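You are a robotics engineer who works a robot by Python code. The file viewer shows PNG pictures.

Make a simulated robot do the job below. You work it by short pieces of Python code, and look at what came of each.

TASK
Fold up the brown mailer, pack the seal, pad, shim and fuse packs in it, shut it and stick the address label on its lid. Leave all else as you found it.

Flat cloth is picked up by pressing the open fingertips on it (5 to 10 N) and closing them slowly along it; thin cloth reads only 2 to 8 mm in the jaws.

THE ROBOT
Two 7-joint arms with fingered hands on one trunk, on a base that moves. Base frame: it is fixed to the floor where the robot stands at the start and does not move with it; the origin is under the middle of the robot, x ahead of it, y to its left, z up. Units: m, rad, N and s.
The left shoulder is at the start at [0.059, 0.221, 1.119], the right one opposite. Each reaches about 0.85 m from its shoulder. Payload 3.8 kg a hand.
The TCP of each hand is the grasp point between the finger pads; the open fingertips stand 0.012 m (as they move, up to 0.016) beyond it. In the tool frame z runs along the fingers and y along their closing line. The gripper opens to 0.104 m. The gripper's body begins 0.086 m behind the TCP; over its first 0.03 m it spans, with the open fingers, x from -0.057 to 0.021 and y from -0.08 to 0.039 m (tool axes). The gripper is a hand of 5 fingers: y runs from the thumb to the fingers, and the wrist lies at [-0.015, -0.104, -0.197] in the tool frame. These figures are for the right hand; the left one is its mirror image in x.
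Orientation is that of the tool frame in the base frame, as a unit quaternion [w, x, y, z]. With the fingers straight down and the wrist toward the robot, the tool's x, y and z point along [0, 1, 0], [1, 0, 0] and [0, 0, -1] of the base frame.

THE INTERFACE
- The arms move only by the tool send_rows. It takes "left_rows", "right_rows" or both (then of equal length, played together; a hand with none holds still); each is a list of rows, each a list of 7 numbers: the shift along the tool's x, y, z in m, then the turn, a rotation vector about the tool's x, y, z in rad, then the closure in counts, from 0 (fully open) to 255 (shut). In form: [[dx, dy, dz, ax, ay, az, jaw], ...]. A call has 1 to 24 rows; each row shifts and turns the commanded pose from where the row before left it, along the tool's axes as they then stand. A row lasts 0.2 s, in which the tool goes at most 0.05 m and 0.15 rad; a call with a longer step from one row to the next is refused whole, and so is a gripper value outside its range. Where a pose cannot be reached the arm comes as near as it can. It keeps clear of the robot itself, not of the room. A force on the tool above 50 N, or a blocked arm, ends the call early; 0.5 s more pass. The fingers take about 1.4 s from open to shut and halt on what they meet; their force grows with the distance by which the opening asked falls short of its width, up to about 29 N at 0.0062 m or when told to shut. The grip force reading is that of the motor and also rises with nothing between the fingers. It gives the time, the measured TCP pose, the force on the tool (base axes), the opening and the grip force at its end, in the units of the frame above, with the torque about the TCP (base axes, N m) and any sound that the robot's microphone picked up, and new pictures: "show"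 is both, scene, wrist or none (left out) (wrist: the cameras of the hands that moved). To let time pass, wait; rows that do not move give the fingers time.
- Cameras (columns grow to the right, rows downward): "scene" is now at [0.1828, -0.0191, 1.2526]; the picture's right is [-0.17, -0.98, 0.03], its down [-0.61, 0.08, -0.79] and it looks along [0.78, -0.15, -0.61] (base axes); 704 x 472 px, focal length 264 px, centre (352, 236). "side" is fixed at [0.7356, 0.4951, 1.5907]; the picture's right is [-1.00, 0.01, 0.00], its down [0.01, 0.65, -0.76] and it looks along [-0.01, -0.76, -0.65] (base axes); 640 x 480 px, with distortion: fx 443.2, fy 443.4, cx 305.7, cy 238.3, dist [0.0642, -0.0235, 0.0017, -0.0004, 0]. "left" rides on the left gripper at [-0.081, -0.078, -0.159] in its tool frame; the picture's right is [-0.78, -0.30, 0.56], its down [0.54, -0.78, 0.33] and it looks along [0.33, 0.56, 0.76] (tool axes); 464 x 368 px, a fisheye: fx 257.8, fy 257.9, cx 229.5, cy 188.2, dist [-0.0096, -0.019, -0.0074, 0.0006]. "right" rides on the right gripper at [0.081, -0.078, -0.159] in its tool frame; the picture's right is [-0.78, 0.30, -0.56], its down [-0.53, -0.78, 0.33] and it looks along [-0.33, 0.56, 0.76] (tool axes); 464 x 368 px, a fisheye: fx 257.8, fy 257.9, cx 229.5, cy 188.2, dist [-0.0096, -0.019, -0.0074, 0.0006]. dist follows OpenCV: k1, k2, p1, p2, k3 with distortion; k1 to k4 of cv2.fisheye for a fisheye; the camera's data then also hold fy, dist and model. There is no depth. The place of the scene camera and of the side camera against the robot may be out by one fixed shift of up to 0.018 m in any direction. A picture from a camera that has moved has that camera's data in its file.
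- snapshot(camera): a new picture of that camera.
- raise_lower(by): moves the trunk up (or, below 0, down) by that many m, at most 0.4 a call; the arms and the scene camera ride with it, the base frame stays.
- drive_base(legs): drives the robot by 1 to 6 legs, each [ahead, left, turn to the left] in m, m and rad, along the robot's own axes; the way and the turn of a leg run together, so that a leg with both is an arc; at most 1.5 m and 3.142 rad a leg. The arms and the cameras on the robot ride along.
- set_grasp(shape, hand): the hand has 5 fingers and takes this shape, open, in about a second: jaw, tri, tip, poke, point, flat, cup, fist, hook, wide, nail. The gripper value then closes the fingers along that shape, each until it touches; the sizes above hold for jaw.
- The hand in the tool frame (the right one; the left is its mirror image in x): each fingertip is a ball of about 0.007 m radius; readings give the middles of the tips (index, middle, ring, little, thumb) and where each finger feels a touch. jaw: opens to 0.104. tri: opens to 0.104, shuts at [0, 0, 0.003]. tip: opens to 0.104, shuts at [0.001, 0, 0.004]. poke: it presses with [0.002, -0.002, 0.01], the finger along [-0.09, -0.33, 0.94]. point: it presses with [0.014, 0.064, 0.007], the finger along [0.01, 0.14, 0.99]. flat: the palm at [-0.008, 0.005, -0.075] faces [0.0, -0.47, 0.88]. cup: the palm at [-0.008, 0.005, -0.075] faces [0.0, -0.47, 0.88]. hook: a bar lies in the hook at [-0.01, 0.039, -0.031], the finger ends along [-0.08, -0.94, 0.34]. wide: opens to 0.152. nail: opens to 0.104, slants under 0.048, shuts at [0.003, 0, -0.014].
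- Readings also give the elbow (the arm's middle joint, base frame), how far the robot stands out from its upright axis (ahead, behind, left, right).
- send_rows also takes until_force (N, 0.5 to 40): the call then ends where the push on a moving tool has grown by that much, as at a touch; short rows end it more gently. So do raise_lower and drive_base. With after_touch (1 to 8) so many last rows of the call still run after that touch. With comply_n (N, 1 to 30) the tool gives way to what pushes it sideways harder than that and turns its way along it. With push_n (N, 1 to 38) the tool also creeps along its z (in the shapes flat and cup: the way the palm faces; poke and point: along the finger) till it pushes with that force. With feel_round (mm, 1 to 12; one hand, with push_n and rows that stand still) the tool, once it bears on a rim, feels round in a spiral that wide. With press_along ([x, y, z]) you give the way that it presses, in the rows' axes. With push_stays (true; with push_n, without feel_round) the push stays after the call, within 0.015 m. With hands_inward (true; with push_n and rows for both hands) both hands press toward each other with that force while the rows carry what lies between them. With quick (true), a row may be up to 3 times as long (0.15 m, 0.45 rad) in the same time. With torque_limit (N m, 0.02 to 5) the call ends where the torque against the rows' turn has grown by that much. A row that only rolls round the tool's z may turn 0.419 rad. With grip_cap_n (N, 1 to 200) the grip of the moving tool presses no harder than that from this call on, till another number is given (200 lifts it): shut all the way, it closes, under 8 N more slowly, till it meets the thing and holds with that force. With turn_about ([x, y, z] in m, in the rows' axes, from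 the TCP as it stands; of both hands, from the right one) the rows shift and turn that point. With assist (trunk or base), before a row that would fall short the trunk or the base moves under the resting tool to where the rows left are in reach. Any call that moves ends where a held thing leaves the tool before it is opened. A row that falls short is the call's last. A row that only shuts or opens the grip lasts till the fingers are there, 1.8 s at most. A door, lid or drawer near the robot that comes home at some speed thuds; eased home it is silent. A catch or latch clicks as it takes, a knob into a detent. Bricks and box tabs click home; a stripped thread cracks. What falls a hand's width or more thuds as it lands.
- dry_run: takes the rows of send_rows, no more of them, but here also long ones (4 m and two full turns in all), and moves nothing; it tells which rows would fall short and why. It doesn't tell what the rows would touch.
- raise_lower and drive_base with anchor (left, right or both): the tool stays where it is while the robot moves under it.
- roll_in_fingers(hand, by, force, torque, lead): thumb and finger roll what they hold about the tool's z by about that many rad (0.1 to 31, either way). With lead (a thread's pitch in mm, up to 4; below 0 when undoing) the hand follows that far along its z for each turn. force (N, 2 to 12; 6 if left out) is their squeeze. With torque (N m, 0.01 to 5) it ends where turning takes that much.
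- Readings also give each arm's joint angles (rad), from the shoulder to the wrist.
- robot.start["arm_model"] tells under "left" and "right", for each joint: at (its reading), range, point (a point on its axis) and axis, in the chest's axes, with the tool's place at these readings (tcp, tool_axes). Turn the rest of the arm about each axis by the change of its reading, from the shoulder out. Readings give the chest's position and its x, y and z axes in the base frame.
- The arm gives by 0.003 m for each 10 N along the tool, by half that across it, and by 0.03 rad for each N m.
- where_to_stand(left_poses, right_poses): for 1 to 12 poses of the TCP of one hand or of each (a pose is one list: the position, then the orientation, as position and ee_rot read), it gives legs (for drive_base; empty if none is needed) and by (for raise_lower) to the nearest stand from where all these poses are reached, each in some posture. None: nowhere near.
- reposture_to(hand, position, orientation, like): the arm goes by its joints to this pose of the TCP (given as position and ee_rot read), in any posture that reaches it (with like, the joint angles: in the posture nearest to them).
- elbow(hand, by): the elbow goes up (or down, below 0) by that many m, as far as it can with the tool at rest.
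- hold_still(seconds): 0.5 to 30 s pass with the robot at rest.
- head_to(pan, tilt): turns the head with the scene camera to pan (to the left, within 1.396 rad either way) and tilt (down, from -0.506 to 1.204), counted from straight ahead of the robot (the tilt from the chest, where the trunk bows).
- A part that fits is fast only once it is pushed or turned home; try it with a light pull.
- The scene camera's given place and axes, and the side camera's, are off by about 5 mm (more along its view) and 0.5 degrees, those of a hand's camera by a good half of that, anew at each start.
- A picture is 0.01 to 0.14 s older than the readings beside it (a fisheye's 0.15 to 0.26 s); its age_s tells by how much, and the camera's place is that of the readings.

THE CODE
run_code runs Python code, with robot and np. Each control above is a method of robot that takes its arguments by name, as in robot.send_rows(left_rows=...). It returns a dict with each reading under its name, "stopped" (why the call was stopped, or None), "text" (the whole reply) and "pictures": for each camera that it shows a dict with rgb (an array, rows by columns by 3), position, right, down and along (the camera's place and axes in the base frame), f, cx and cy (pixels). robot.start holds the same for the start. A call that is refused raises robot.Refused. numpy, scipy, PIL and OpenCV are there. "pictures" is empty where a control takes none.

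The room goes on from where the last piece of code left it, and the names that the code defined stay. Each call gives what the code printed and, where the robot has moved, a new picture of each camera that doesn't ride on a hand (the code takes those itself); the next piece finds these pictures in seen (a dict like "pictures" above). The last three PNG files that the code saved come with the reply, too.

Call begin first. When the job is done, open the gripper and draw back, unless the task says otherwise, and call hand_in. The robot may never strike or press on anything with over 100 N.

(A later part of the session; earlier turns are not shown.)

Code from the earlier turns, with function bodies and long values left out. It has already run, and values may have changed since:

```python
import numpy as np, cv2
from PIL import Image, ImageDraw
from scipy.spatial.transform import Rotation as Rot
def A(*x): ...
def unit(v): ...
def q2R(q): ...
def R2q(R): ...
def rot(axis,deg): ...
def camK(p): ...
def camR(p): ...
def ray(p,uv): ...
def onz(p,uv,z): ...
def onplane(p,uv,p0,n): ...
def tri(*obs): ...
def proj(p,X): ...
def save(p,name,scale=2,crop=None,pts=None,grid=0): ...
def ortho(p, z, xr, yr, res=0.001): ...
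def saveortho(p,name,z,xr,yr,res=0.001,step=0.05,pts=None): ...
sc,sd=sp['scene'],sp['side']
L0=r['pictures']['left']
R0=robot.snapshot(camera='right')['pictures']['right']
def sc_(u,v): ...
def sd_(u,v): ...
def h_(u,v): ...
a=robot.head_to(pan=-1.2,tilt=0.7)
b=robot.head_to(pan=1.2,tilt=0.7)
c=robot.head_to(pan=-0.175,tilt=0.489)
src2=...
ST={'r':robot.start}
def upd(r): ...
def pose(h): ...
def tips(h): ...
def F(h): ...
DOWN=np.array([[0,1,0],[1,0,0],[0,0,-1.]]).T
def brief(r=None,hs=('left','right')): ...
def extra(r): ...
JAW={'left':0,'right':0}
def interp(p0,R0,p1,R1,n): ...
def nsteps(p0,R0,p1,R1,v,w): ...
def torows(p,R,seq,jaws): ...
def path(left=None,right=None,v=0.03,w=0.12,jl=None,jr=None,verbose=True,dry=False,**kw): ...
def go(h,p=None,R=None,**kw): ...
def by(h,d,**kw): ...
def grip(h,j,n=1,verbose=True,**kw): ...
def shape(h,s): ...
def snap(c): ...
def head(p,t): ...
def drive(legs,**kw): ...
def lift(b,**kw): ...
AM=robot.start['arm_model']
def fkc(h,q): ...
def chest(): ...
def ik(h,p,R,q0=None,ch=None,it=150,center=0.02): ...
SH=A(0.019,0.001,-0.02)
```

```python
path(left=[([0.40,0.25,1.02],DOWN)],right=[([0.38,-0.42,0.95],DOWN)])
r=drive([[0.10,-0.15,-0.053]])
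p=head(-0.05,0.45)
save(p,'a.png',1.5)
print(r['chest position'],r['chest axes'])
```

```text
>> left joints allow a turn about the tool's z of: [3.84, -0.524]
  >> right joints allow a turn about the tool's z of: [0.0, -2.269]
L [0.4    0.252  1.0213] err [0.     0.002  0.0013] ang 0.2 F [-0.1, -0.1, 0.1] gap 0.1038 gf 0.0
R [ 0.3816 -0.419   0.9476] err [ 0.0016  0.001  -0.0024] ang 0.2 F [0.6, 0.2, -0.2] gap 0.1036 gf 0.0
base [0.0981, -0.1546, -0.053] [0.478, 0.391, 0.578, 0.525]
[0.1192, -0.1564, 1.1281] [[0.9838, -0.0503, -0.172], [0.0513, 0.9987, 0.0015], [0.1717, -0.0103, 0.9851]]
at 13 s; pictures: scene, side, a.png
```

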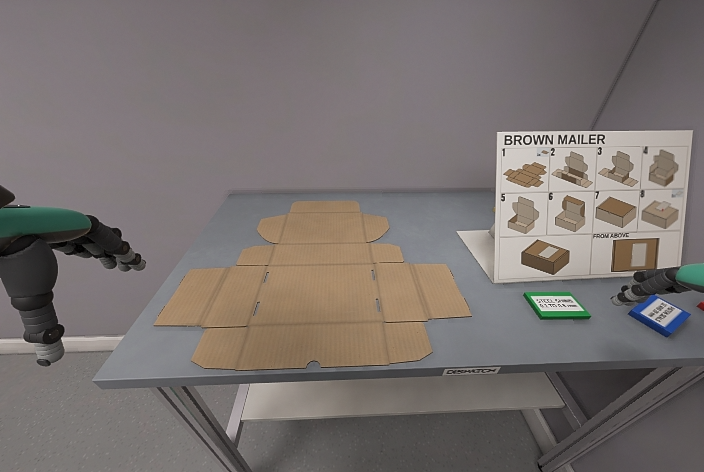

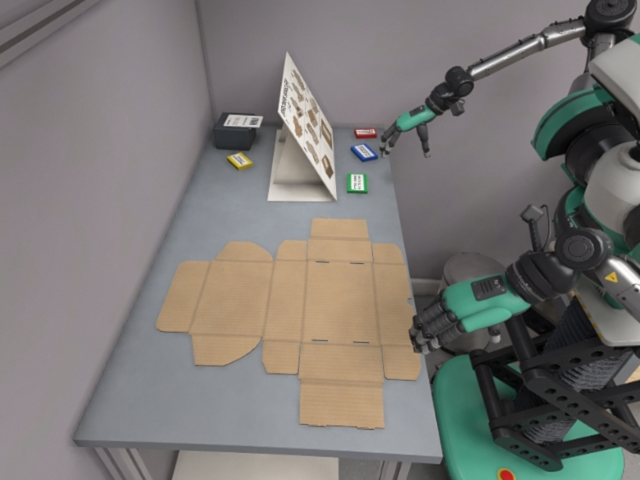

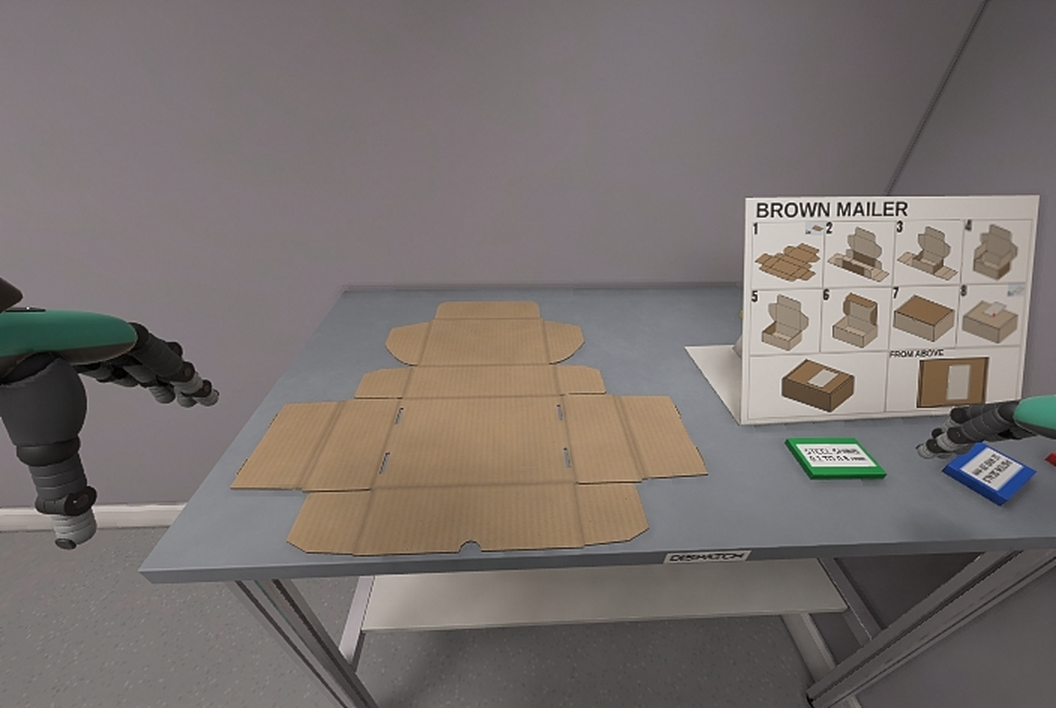

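```python
save(p,'a.png',5.5,(490,125,700,290))
ps=[head(a,t) for a,t in [(-0.3,0.3),(-0.15,0.2),(-0.12,0.6),(-0.5,0.4),(-0.08,0.05),(-0.2,0.45),(-0.1,0.3)]]
def warp(q,ref,sc_=6,box=(490,125,700,290)):
    us,vs=np.meshgrid(np.arange(box[0],box[2],1/sc_),np.arange(box[1],box[3],1/sc_))
    d=np.stack([(us-ref['cx'])/ref['f'],(vs-ref['cy'])/ref['f'],np.ones_like(us)],-1)@camR(ref)
    n=unit([0.9,-0.03,-0.4]); t=np.dot(A(0.66,-0.7,0.865)-SH-ref['position'],n)/(d@n)
    X=ref['position']+d*t[...,None]
    uv=proj(q,X.reshape(-1,3)).reshape(us.shape+(2,)).astype(np.float32)
    return cv2.remap(q['rgb'],uv[...,0],uv[...,1],cv2.INTER_LANCZOS4)
w0=warp(p,p); acc=[w0.astype(np.float32)]
for q in ps:
    w=warp(q,p); M=np.eye(3,dtype=np.float32)
    try:
        _,M=cv2.findTransformECC(cv2.cvtColor(w0,7).astype(np.float32),cv2.cvtColor(w,7).astype(np.float32),M,cv2.MOTION_HOMOGRAPHY,(3,60,1e-5),None,5)
        acc.append(cv2.warpPerspective(w,M,w.shape[1::-1],flags=cv2.INTER_LINEAR+cv2.WARP_INVERSE_MAP).astype(np.float32))
    except Exception as e: print(e)
m=np.mean(acc,0); m=np.clip(m+1.0*(m-cv2.GaussianBlur(m,(0,0),5)),0,255).astype(np.uint8)
save(m,'b.png',1)
```

```text
at 22 s; pictures: scene, side, a.png, b.png
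```

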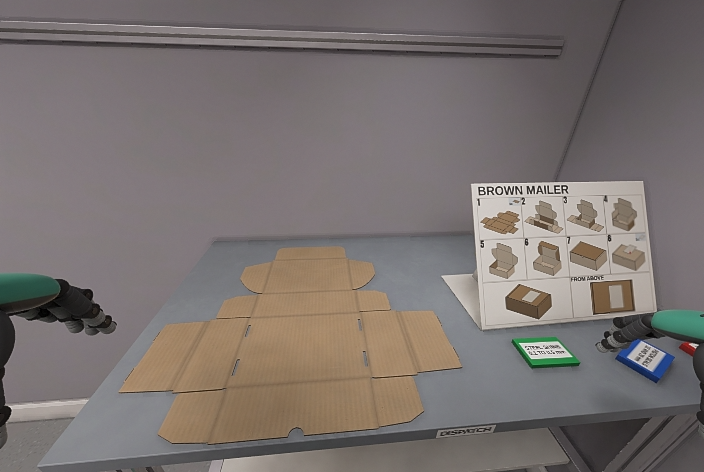

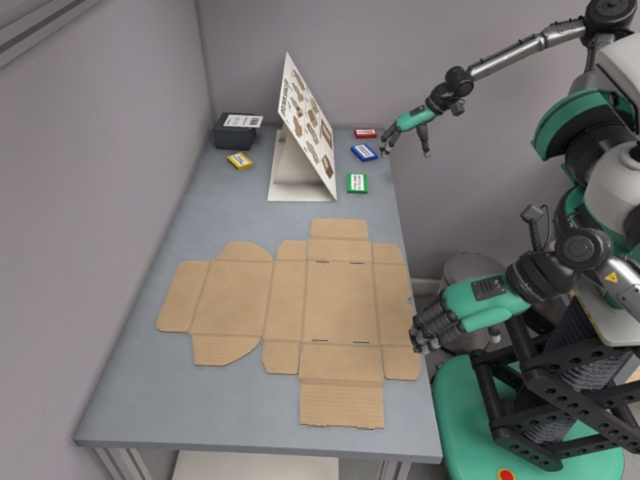

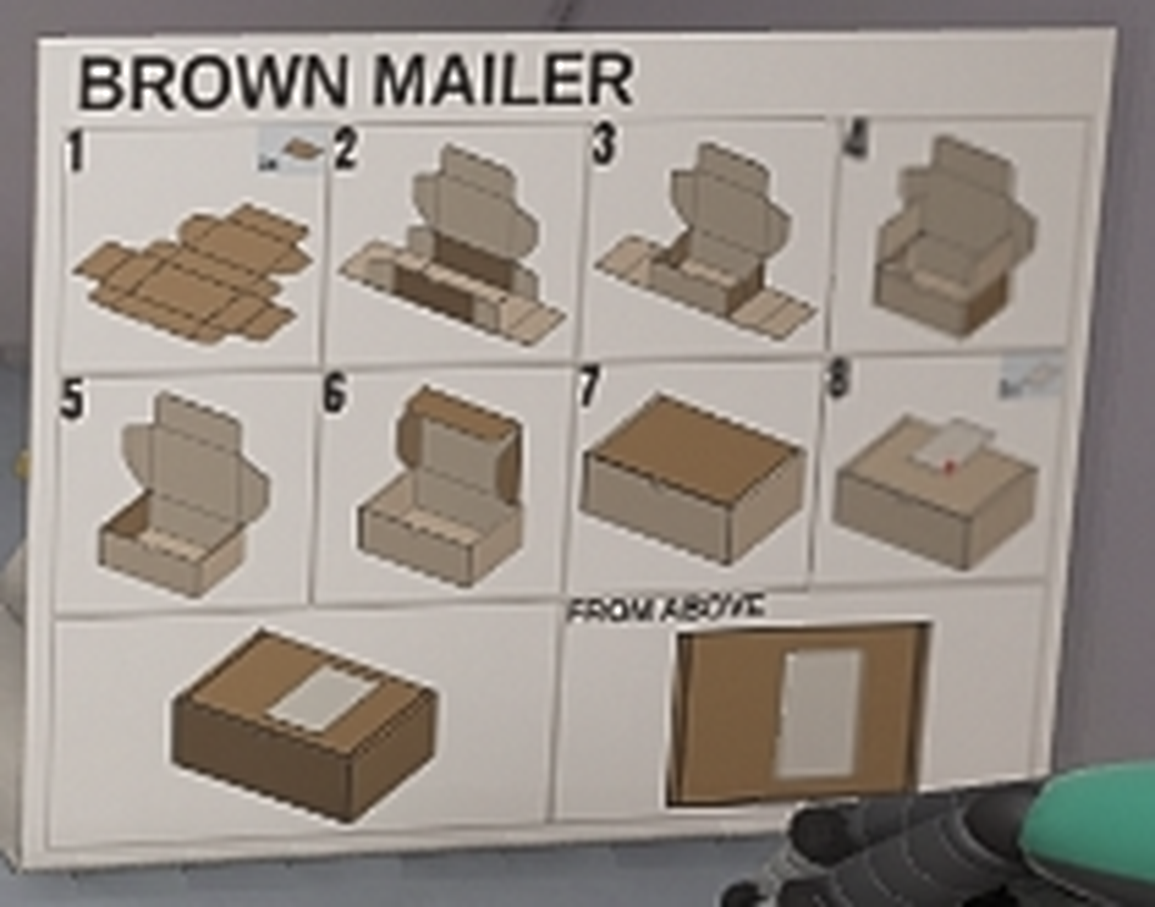

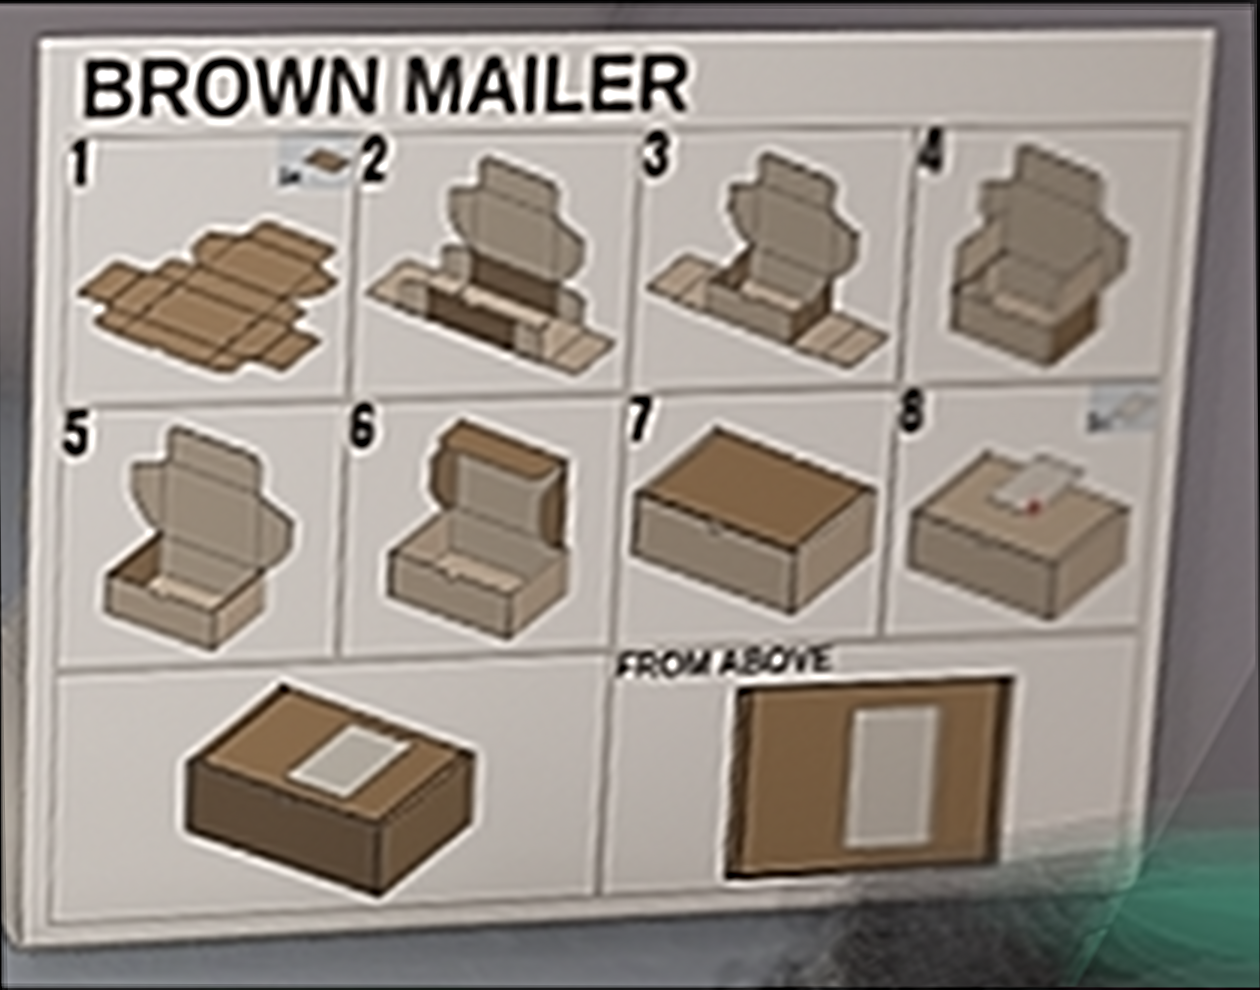

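```python
card=m.copy()
lift(0.15)
brief()
Rv=rot([0,0,1],87)@DOWN
for h in ('left','right'):
    print(h,ik(h,*pose(h))[:4])
print(ik('right',[0.55,-0.12,1.10],Rv)[:4])
path(right=[([0.55,-0.3,1.10],rot([0,0,1],45)@DOWN),([0.55,-0.12,1.10],Rv)],dry=True)
```

```text
chest [0.0779, -0.1528, 1.2777] [-0.351, 0.106]
L [0.5123, 0.0775, 1.1711] F [0.6, 0.2, 0.4] gap 0.1038 gf 0.0 jaw q [0.867, 1.292, -0.459, 2.353, 1.19, -1.583, 0.869]
R [0.4575, -0.5932, 1.0976] F [0.1, -0.2, 0.3] gap 0.1036 gf 0.1 jaw q [0.7, 2.049, -0.815, 2.197, 1.58, -0.677, 0.408]
left (array([ 1.1761,  1.3915, -0.797 ,  2.3512,  1.2453, -1.48  ,  0.9052]), np.float64(6.078154769157332e-08), np.float64(1.365775531348542e-05), np.float64(0.16205635642680027))
right (array([ 0.9097,  1.9755, -0.9594,  2.1958,  1.5186, -0.7814,  0.3985]), np.float64(5.673617561918201e-08), np.float64(1.1895592185131329e-05), np.float64(0.31747422906055434))
(array([ 1.3111,  0.4083, -1.1443,  1.5859,  1.5944, -1.2968, -0.4876]), np.float64(2.0414285588849845e-08), np.float64(4.492743764943145e-06), np.float64(0.7103524599850495))
every row is in reach
right fingertips at the last pose, as now bent (base frame): [[0.547, -0.062, 1.097], [0.564, -0.062, 1.096], [0.581, -0.063, 1.1], [0.596, -0.066, 1.119], [0.547, -0.179, 1.098]]
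at 24 s; pictures: scene, side
```

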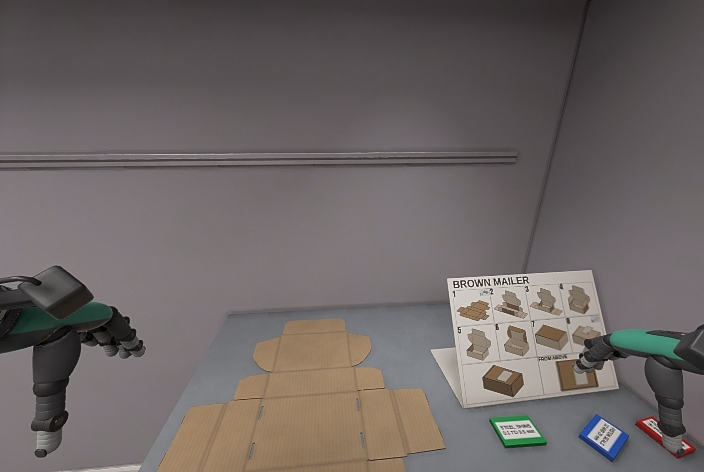

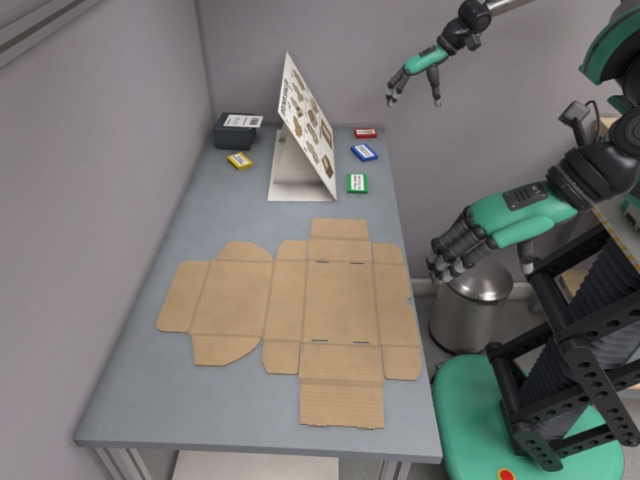

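```python
go('left',[0.45,0.2,1.12],DOWN)
path(right=[([0.50,-0.35,1.15],rot([0,0,1],45)@DOWN),([0.52,-0.12,1.28],Rv)])
p=head(0,0.15); print(p['position'])
def handview(h,cam='scene',res=0.0008):
    q=snap(cam); p0,R=pose(h)
    ys=np.arange(-0.16,0.13,res); zs=np.arange(-0.22,0.03,res)
    Z,Y=np.meshgrid(zs,ys,indexing='ij')
    X=p0+Y[...,None]*R[:,1]+Z[...,None]*R[:,2]-SH*0.7
    uv=proj(q,X.reshape(-1,3)).reshape(Y.shape+(2,)).astype(np.float32)
    im=cv2.remap(q['rgb'],uv[...,0],uv[...,1],cv2.INTER_CUBIC)
    im=np.clip(255*(im/255.)**0.7,0,255).astype(np.uint8)
    for t in ST['r'][h+'_fingertips']: cv2.circle(im,(int((t[1]+0.16)/res),int((t[2]+0.22)/res)),2,(255,0,0),-1)
    return im
ims=[]
for s,j in [('jaw',0),('jaw',130),('jaw',255),('nail',130),('nail',190),('nail',255),('poke',0),('point',0),('flat',0),('wide',0),('hook',0),('tip',255)]:
    if ST['r']['right_shape']!=s: shape('right',s)
    if j: grip('right',j,verbose=False)
    im=handview('right'); cv2.putText(im,'%s %d'%(s,j),(5,20),0,0.6,(255,255,0),1); ims.append(im)
    print(s,j,ST['r']['right_finger_gap'],ST['r']['right_fingertips'])
save(np.vstack([np.hstack(ims[i:i+4]) for i in (0,4,8)]),'a.png',1)
```

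```text
>> left joints allow a turn about the tool's z of: [2.443, -0.175]
L [0.4481 0.1983 1.1198] err [-0.0019 -0.0017 -0.0002] ang 0.5 F [-0.3, 0.3, -0.1] gap 0.1038 gf 0.1
  >> right joints allow a turn about the tool's z of: [3.142, -1.047]
R [ 0.5195 -0.1228  1.2807] err [-0.0005 -0.0028  0.0007] ang 0.3 F [0.1, 0.7, 0.3] gap 0.1036 gf 0.2
[ 0.2255 -0.1601  1.4676]
jaw 0 0.1036 [[0.0059, 0.0584, 0.0035], [-0.0108, 0.0594, 0.003], [-0.0281, 0.0593, 0.0], [-0.0437, 0.0566, -0.0186], [0.0001, -0.0596, 0.0013]]
jaw 130 0.0496 [[0.0066, 0.032, 0.0036], [-0.0104, 0.0341, 0.004], [-0.0266, 0.0339, 0.0007], [-0.0413, 0.0342, -0.0124], [-0.0003, -0.033, 0.0035]]
jaw 255 0.0003 [[0.0067, 0.0026, 0.0043], [-0.0108, 0.0036, 0.0029], [-0.0271, 0.0042, 0.0001], [-0.0429, 0.0063, -0.0122], [-0.0012, -0.0056, 0.0025]]
nail 130 0.0511 [[0.0004, 0.032, -0.0115], [-0.0086, -0.003, -0.0463], [-0.0254, -0.0069, -0.0544], [-0.0368, -0.0083, -0.0621], [0.0, -0.0323, -0.0123]]
nail 190 0.0257 [[0.0025, 0.0205, -0.0141], [-0.0092, -0.0035, -0.0465], [-0.0254, -0.0069, -0.0544], [-0.0353, -0.0081, -0.0619], [0.0017, -0.0193, -0.0151]]
nail 255 0.0001 [[0.0034, 0.0048, -0.0131], [-0.0092, -0.0035, -0.0465], [-0.0254, -0.0069, -0.0544], [-0.0353, -0.0081, -0.0619], [0.0016, -0.0073, -0.0156]]
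poke 0 0.0001 [[0.002, 0.0058, 0.0044], [-0.0083, -0.0027, -0.0424], [-0.0261, -0.0072, -0.0514], [-0.0386, -0.0087, -0.0548], [0.0116, 0.0013, -0.0394]]
point 0 0.0001 [[0.0148, 0.0659, -0.0025], [-0.0092, -0.0078, -0.0523], [-0.0254, -0.0101, -0.0597], [-0.0367, -0.0105, -0.0613], [0.0197, 0.0324, -0.0262]]
flat 0 0.096 [[0.0121, 0.0918, -0.0202], [-0.0103, 0.0989, -0.0115], [-0.0331, 0.0929, -0.0185], [-0.053, 0.0663, -0.0277], [0.043, 0.0567, -0.0483]]
wide 0 0.1272 [[0.0063, 0.0845, -0.0151], [-0.0097, 0.0839, -0.013], [-0.0275, 0.0862, -0.0173], [-0.0471, 0.0772, -0.0386], [0.0104, -0.0748, -0.0082]]
hook 0 0.04 [[0.0084, 0.035, -0.0159], [-0.0096, 0.0413, -0.0089], [-0.028, 0.0335, -0.015], [-0.0462, 0.0247, -0.0289], [0.0485, 0.049, -0.0421]]
tip 255 0.0 [[0.0019, 0.0049, 0.0032], [-0.0094, -0.0038, -0.047], [-0.0256, -0.0066, -0.0553], [-0.036, -0.0083, -0.0615], [0.0001, -0.0074, 0.0039]]
at 53 s; pictures: scene, side, a.png
```

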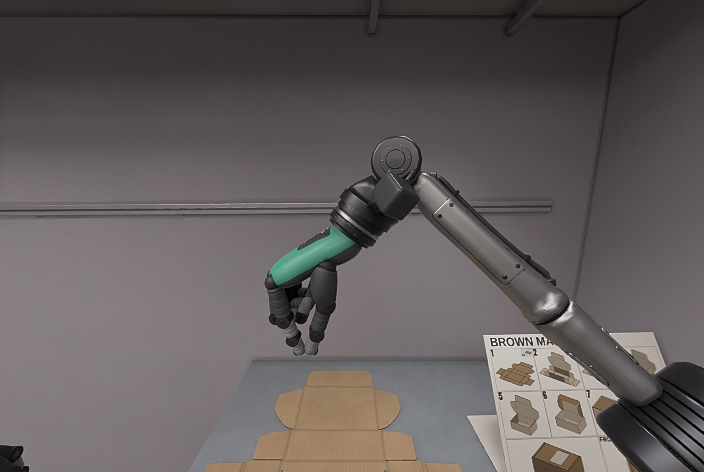

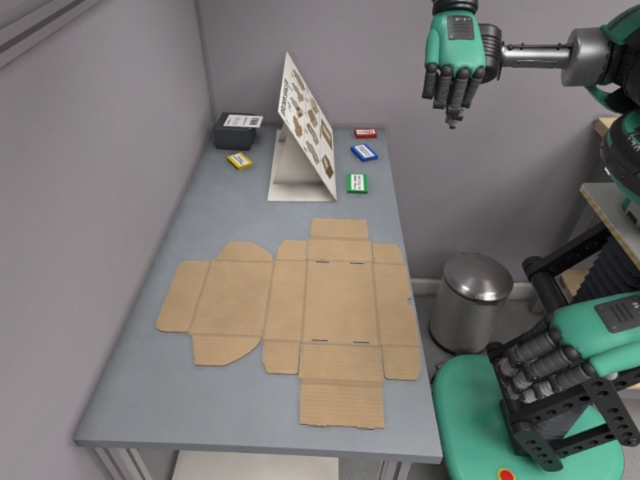

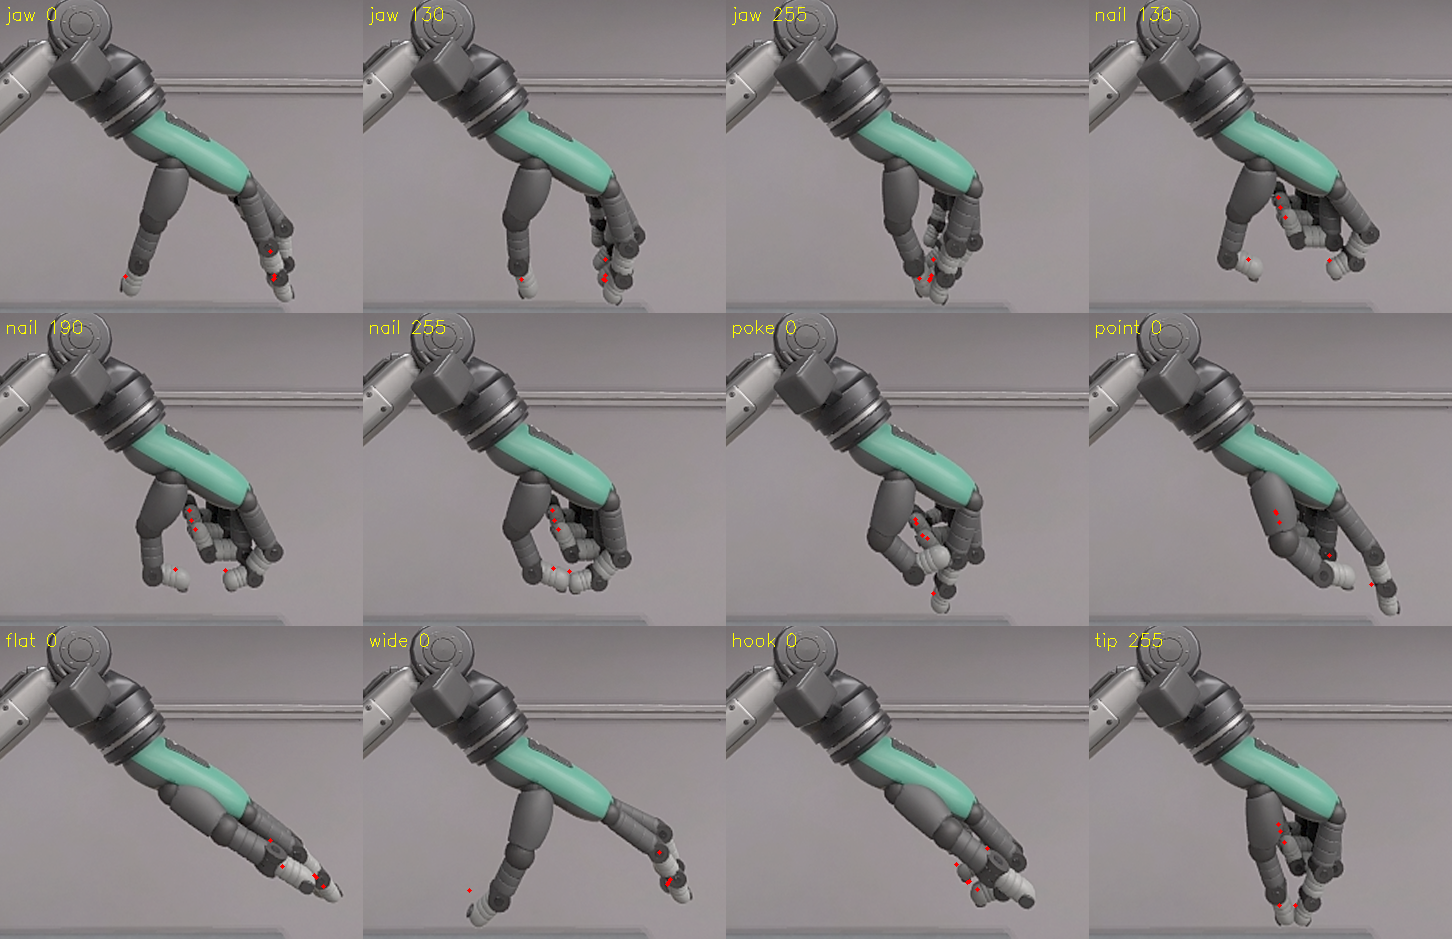

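```python
shape('right','poke')
RD=rot([0,0,1],42)@DOWN
path(right=[([0.55,-0.25,1.1],RD),([0.56,-0.40,0.90],RD)])
head(0,0.85)
CAL=[]
def rec(h):
    d={c:snap(c) for c in ('scene','side',h)}; d['tips']=tips(h); d['h']=h; d['pose']=pose(h); CAL.append(d); return d
r=go('right',[0.56,-0.40,0.835],RD,until_force=2,v=0.004); print(r['text'])
print(tips('right')[0]); d=rec('right')
def around(p,X,n=40,s=6):
    u,v=proj(p,X)[0]; u=int(round(u)); v=int(round(v))
    im=Image.fromarray(p['rgb']).crop((u-n,v-n,u+n,v+n)).resize((2*n*s,2*n*s),Image.LANCZOS); dr=ImageDraw.Draw(im)
    for a,b in proj(p,X):
        U=(a+.5-u+n)*s;V=(b+.5-v+n)*s; dr.ellipse([U-2,V-2,U+2,V+2],fill=(255,0,0))
    dr.text((3,3),'%d,%d x%d'%(u-n,v-n,s),fill=(255,255,0))
    return np.array(im)
save(np.hstack([around(d['scene'],d['tips'][0]-SH),around(d['side'],d['tips'][0]-SH),around(d['right'],d['tips'][0])]),'a.png',1)
```

```text
>> right joints allow a turn about the tool's z of: [2.094, -2.793]
R [ 0.5612 -0.3971  0.8965] err [ 0.0012  0.0029 -0.0035] ang 0.3 F [-0.2, 0.1, 0.5] gap 0.0 gf 0.0
  >> right joints allow a turn about the tool's z of: [2.269, -2.618]
  >> stopped in row 12 (right hand): the force on the tool changed by as much as was asked; the commanded pose now lies on the row's line, as far along as the tool got
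R [ 0.5608 -0.3998  0.8615] err [0.0008 0.0002 0.0265] ang 0.3 F [-0.9, 0.1, -0.9] gap 0.0 gf 0.0
time: 62.5
left_position: [0.4482, 0.199, 1.1187]
left_ee_rot: [0.002, 0.71, 0.704, -0.001]
left_contact_force: [-0.3, 0.0, 0.5]
left_moment: [0.0, -0.02, 0.01]
left_finger_gap: 0.1038
left_gripper_force: 0.0
left_shape: jaw
left_fingertips: [[-0.0063, 0.0584, 0.0033], [0.011, 0.0592, 0.0036], [0.0275, 0.0598, -0.0003], [0.0429, 0.0573, -0.0188], [0.0001, -0.0593, 0.0024]]
left_joint angles: [0.84, 2.203, -0.85, 2.457, 1.518, -0.717, 0.625]
left_elbow: [0.0414, 0.3215, 1.3999]
right_position: [0.5608, -0.3998, 0.8615]
right_ee_rot: [-0.002, 0.406, 0.914, 0.002]
right_contact_force: [-0.9, 0.1, -0.9]
right_moment: [0.02, 0.05, 0.02]
right_finger_gap: 0.0
right_gripper_force: 0.0
right_shape: poke
right_fingertips: [[0.002, 0.0008, 0.0034], [-0.0084, -0.0043, -0.0471], [-0.0246, -0.007, -0.0547], [-0.0379, -0.0091, -0.062], [0.0063, -0.0034, -0.0419]]
right_joint angles: [0.569, 0.991, -0.894, 1.679, 1.257, -0.757, -0.339]
right_elbow: [0.201, -0.6113, 1.1335]
right joints allow a turn about the tool's z of: [2.269, -2.618]
trunk travel left (down, up): [-0.35, 0.106]
robot x, y, heading: [0.0979, -0.1542, -0.053]
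stands out: [0.536, 0.391, 0.544, 0.53]
chest position: [0.0771, -0.1516, 1.2789]
chest axes: [[0.9982, -0.0511, -0.0315], [0.0512, 0.9987, 0.0002], [0.0314, -0.0018, 0.9995]]
head pan, tilt: [0.0, 0.848]
stopped in row 12 (right hand): the force on the tool changed by as much as was asked; the commanded pose now lies on the row's line, as far along as the tool got
[ 0.56   -0.3978  0.8581]
at 63 s; pictures: scene, side, a.png
```

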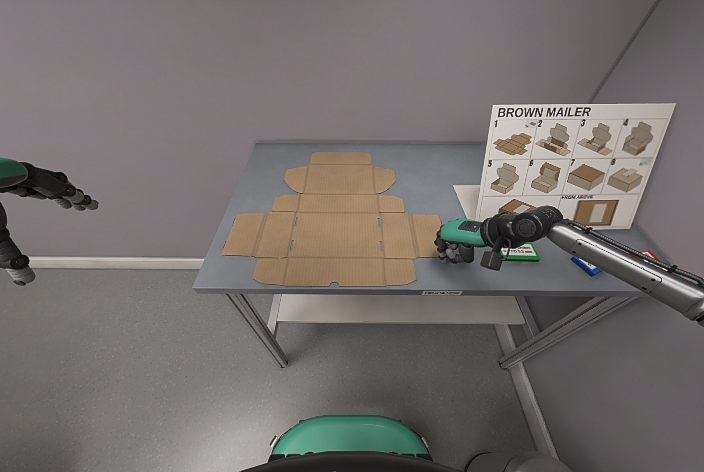

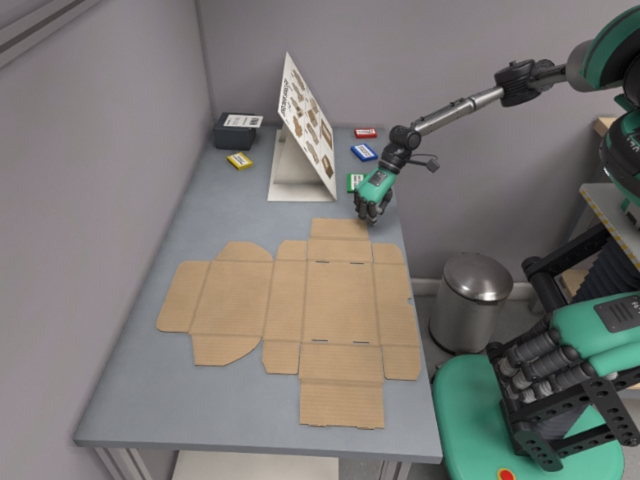

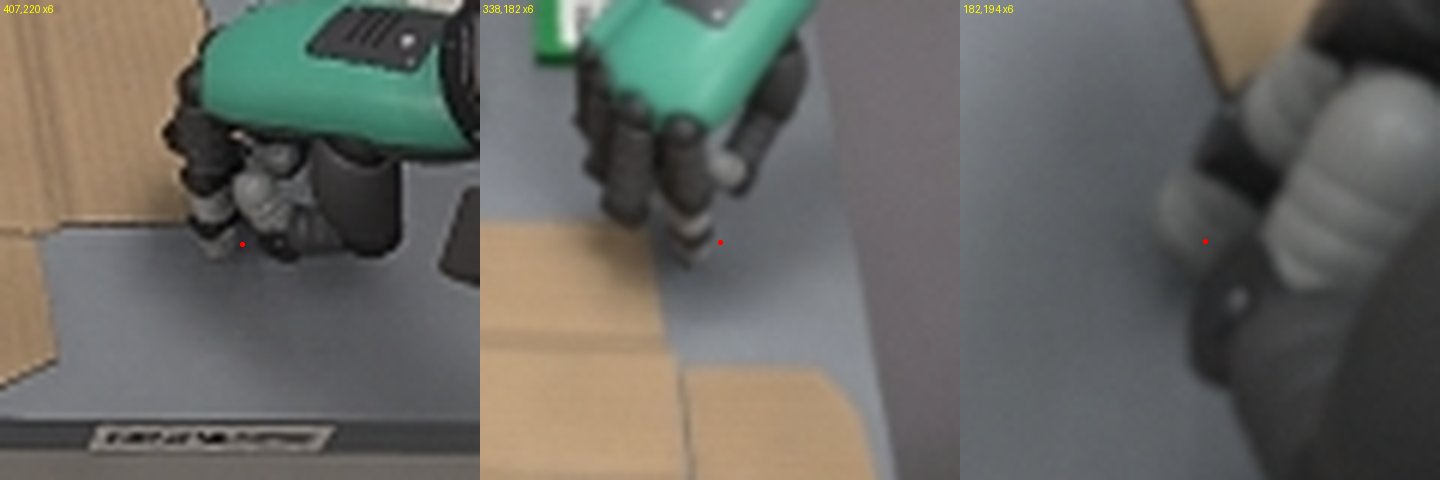

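```python
def touch(h,xy,R,z0=0.875,f=4,zmin=0.845):
    go(h,[xy[0],xy[1],z0],R,verbose=False)
    r=go(h,[xy[0],xy[1],zmin],R,until_force=f,v=0.002,verbose=False)
    r2=upd(robot.hold_still(seconds=0.5))
    print(xy,'tcp',pose(h)[0],'tip',tips(h)[0],'F',F(h),r['stopped'] is not None); extra(r2)
by('right',[0,0,0.015],verbose=False)
touch('right',(0.55,-0.40),RD); by('right',[0,0,0.025],verbose=False)
touch('right',(0.65,-0.40),RD); rec('right'); by('right',[0,0,0.025],verbose=False)
touch('right',(0.67,-0.15),RD); rec('right'); by('right',[0,0,0.025],verbose=False)
touch('right',(0.56,-0.15),RD); rec('right'); by('right',[0,0,0.025],verbose=False)
touch('right',(0.78,-0.40),RD); rec('right'); by('right',[0,0,0.05],verbose=False)
save(np.vstack([np.hstack([around(d[c],d['tips'][0]-s,n=25,s=6) for d in CAL]) for c,s in(('scene',0),('side',0),('right',0))]),'a.png',1)
```

```text
(0.55, -0.4) tcp [ 0.5504 -0.3996  0.8618] tip [ 0.5497 -0.3976  0.8584] F [ 0.8 -0.5  2.1] True
  >> left_mean force: [-0.1, 0.08, -0.3]
  >> right_mean force: [0.14, -0.34, 1.45]
  >> right_touch: [[0.0049, 0.0036, 0.0106], -, -, -, -]
(0.65, -0.4) tcp [ 0.6507 -0.3985  0.865 ] tip [ 0.65   -0.3965  0.8616] F [-0.3 -0.3  0.8] True
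  >> left_mean force: [0.12, 0.27, -0.29]
  >> right_mean force: [-0.1, 0.6, 1.06]
  >> right_touch: [[0.0057, 0.0046, 0.0099], -, -, -, -]
(0.67, -0.15) tcp [ 0.6703 -0.1489  0.8638] tip [ 0.67   -0.1465  0.8608] F [0.3 0.4 1.1] True
  >> left_mean force: [0.12, 0.07, -0.2]
  >> right_mean force: [0.86, 0.08, 1.44]
  >> right_touch: [[0.0045, 0.0041, 0.0113], -, -, -, -]
(0.56, -0.15) tcp [ 0.5585 -0.1487  0.8635] tip [ 0.5585 -0.1469  0.8604] F [-0.5 -0.3  1.5] True
  >> left_mean force: [0.07, -0.18, -0.19]
  >> right_mean force: [-0.39, 0.42, 1.63]
  >> right_touch: [[0.0051, 0.0044, 0.0104], -, -, -, -]
(0.78, -0.4) tcp [ 0.7539 -0.3714  0.8756] tip [ 0.7539 -0.3696  0.8725] F [0.  0.1 0.3] False
  >> left_mean force: [-0.11, 0.3, -0.32]
  >> right_mean force: [0.04, 0.1, -0.05]
at 88 s; pictures: scene, side, a.png
```

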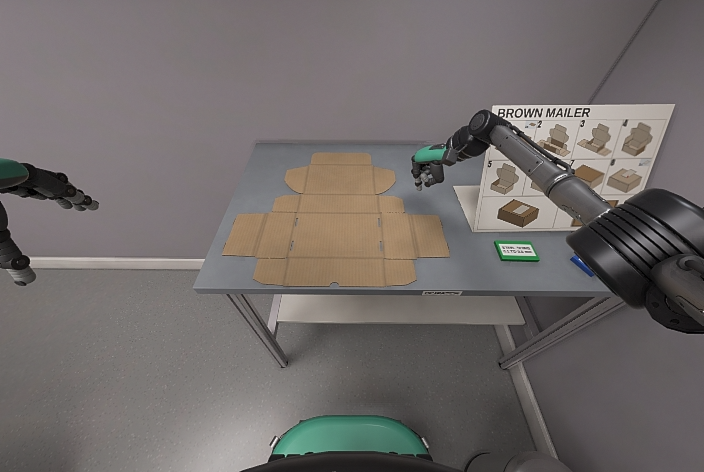

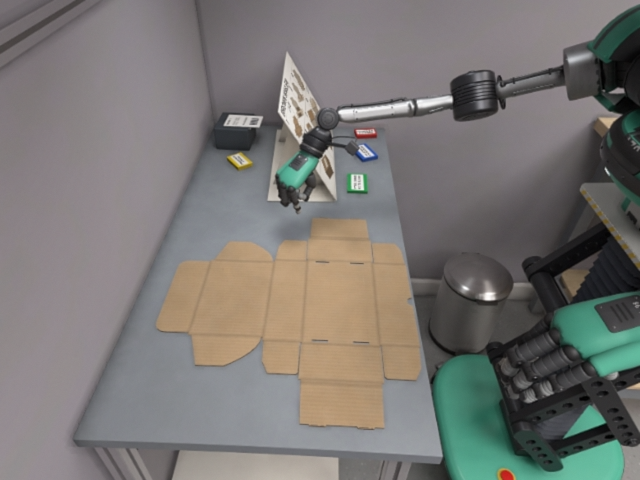

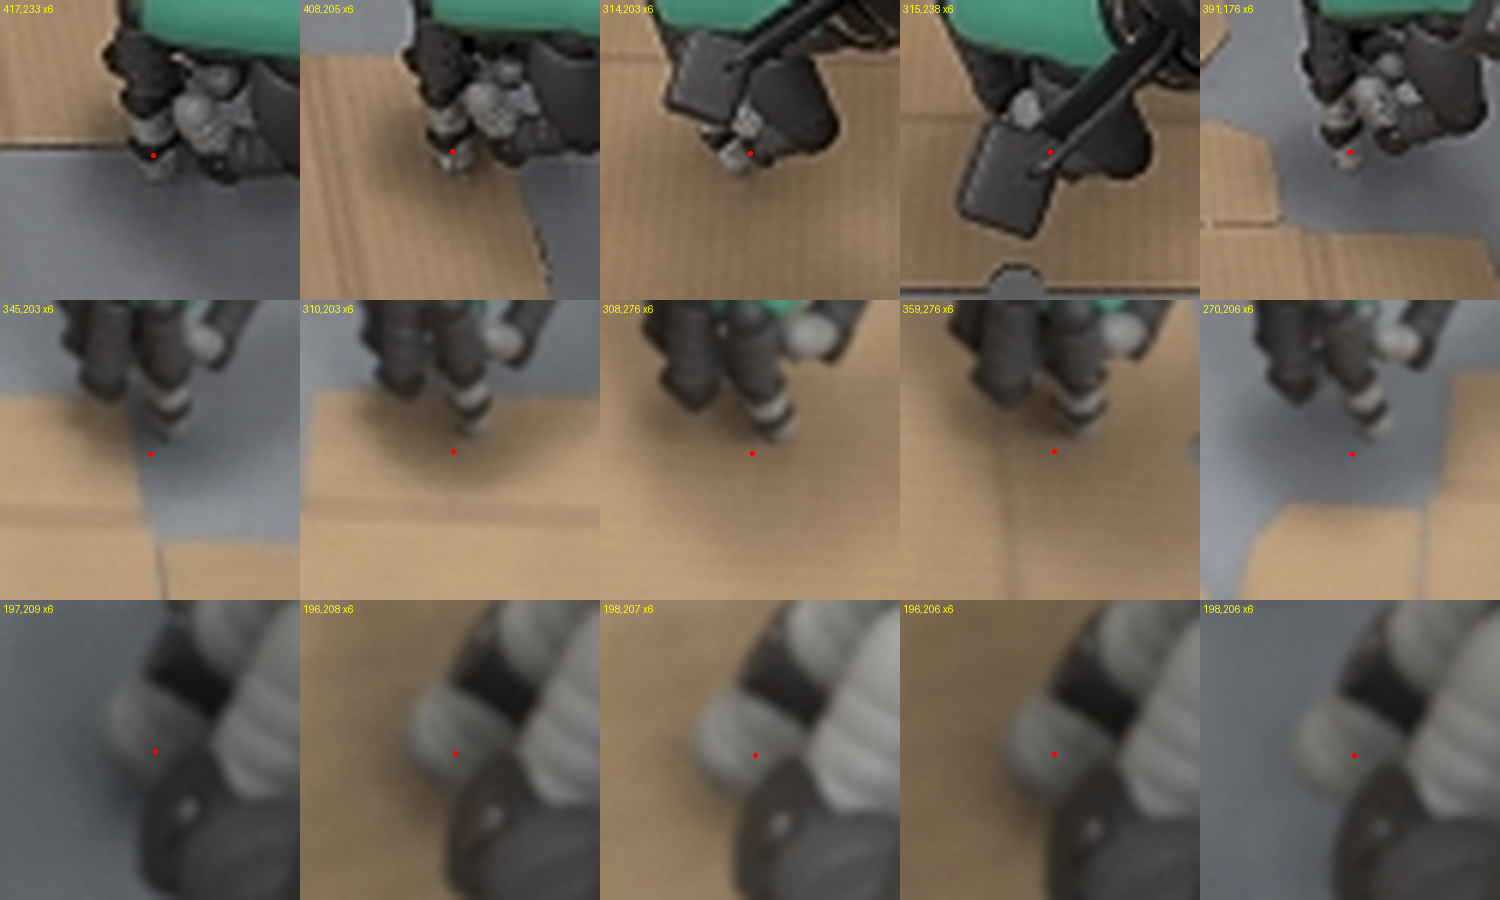

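```python
ZT=0.851; ZB=0.854
VIEWS=[('side',sd),('scene',sc),('left',L0),('right',R0),('scene',seen['scene'])]+[('right',d['right']) for d in CAL]+[('scene',q) for q in ps[:4]]
path(right=[([0.62,-0.33,0.98],RD)])
VIEWS.append(('right',snap('right')))
path(right=[([0.55,-0.42,0.98],rot([0,0,1],10)@DOWN)])
VIEWS.append(('right',snap('right')))
LD=rot([0,0,1],-48)@DOWN
for pp,RR in [([0.58,0.1,1.0],LD),([0.66,0.02,0.95],LD),([0.64,0.1,0.93],rot([0,0,1],-10)@DOWN),([0.52,0.2,1.0],rot([0,0,1],-20)@DOWN)]:
    go('left',pp,RR); VIEWS.append(('left',snap('left')))
VIEWS.append(('scene',head(0,0.6)))
def brown(im):
    f=im.astype(np.float32)+4; return (f[...,0]-f[...,2])/(f[...,0]+f[...,2])
XR=(0.48,1.1);YR=(-0.48,0.18)
os_=[ortho(v,ZB,XR,YR,0.002) for k,v in VIEWS]
while len(os_)%5: os_.append(os_[0]*0)
save(np.vstack([np.hstack(os_[i:i+5]) for i in range(0,len(os_),5)]),'a.png',0.9)
saveortho(sd,'b.png',ZB,XR,YR,0.0006)
```

```text
>> right joints allow a turn about the tool's z of: [3.316, -1.745]
R [ 0.621  -0.3268  0.9778] err [ 0.001   0.0032 -0.0022] ang 0.1 F [-0.9, 0.0, 0.0] gap 0.0 gf 0.1
  >> right joints allow a turn about the tool's z of: [2.443, -3.316]
R [ 0.5511 -0.4208  0.9842] err [ 0.0011 -0.0008  0.0042] ang 0.3 F [-0.6, -0.8, 1.0] gap 0.0 gf 0.1
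  >> left joints allow a turn about the tool's z of: [2.793, -2.967]
L [0.5806 0.101  0.9986] err [ 0.0006  0.001  -0.0014] ang 0.3 F [-0.6, -0.1, 0.4] gap 0.1038 gf 0.1
  >> left joints allow a turn about the tool's z of: [1.222, -3.142]
L [0.6627 0.0186 0.9501] err [ 0.0027 -0.0014  0.0001] ang 0.3 F [-0.6, -0.4, -0.3] gap 0.1038 gf 0.1
  >> left joints allow a turn about the tool's z of: [2.094, -2.967]
L [0.6384 0.1    0.9304] err [-0.0016  0.      0.0004] ang 0.5 F [0.8, -0.4, -0.5] gap 0.1038 gf 0.0
  >> left joints allow a turn about the tool's z of: [0.0, -2.618]
L [0.5205 0.2009 1.0011] err [0.0005 0.0009 0.0011] ang 0.5 F [-0.1, 0.1, -0.3] gap 0.1038 gf 0.1
at 99 s; pictures: scene, side, a.png, b.png
```

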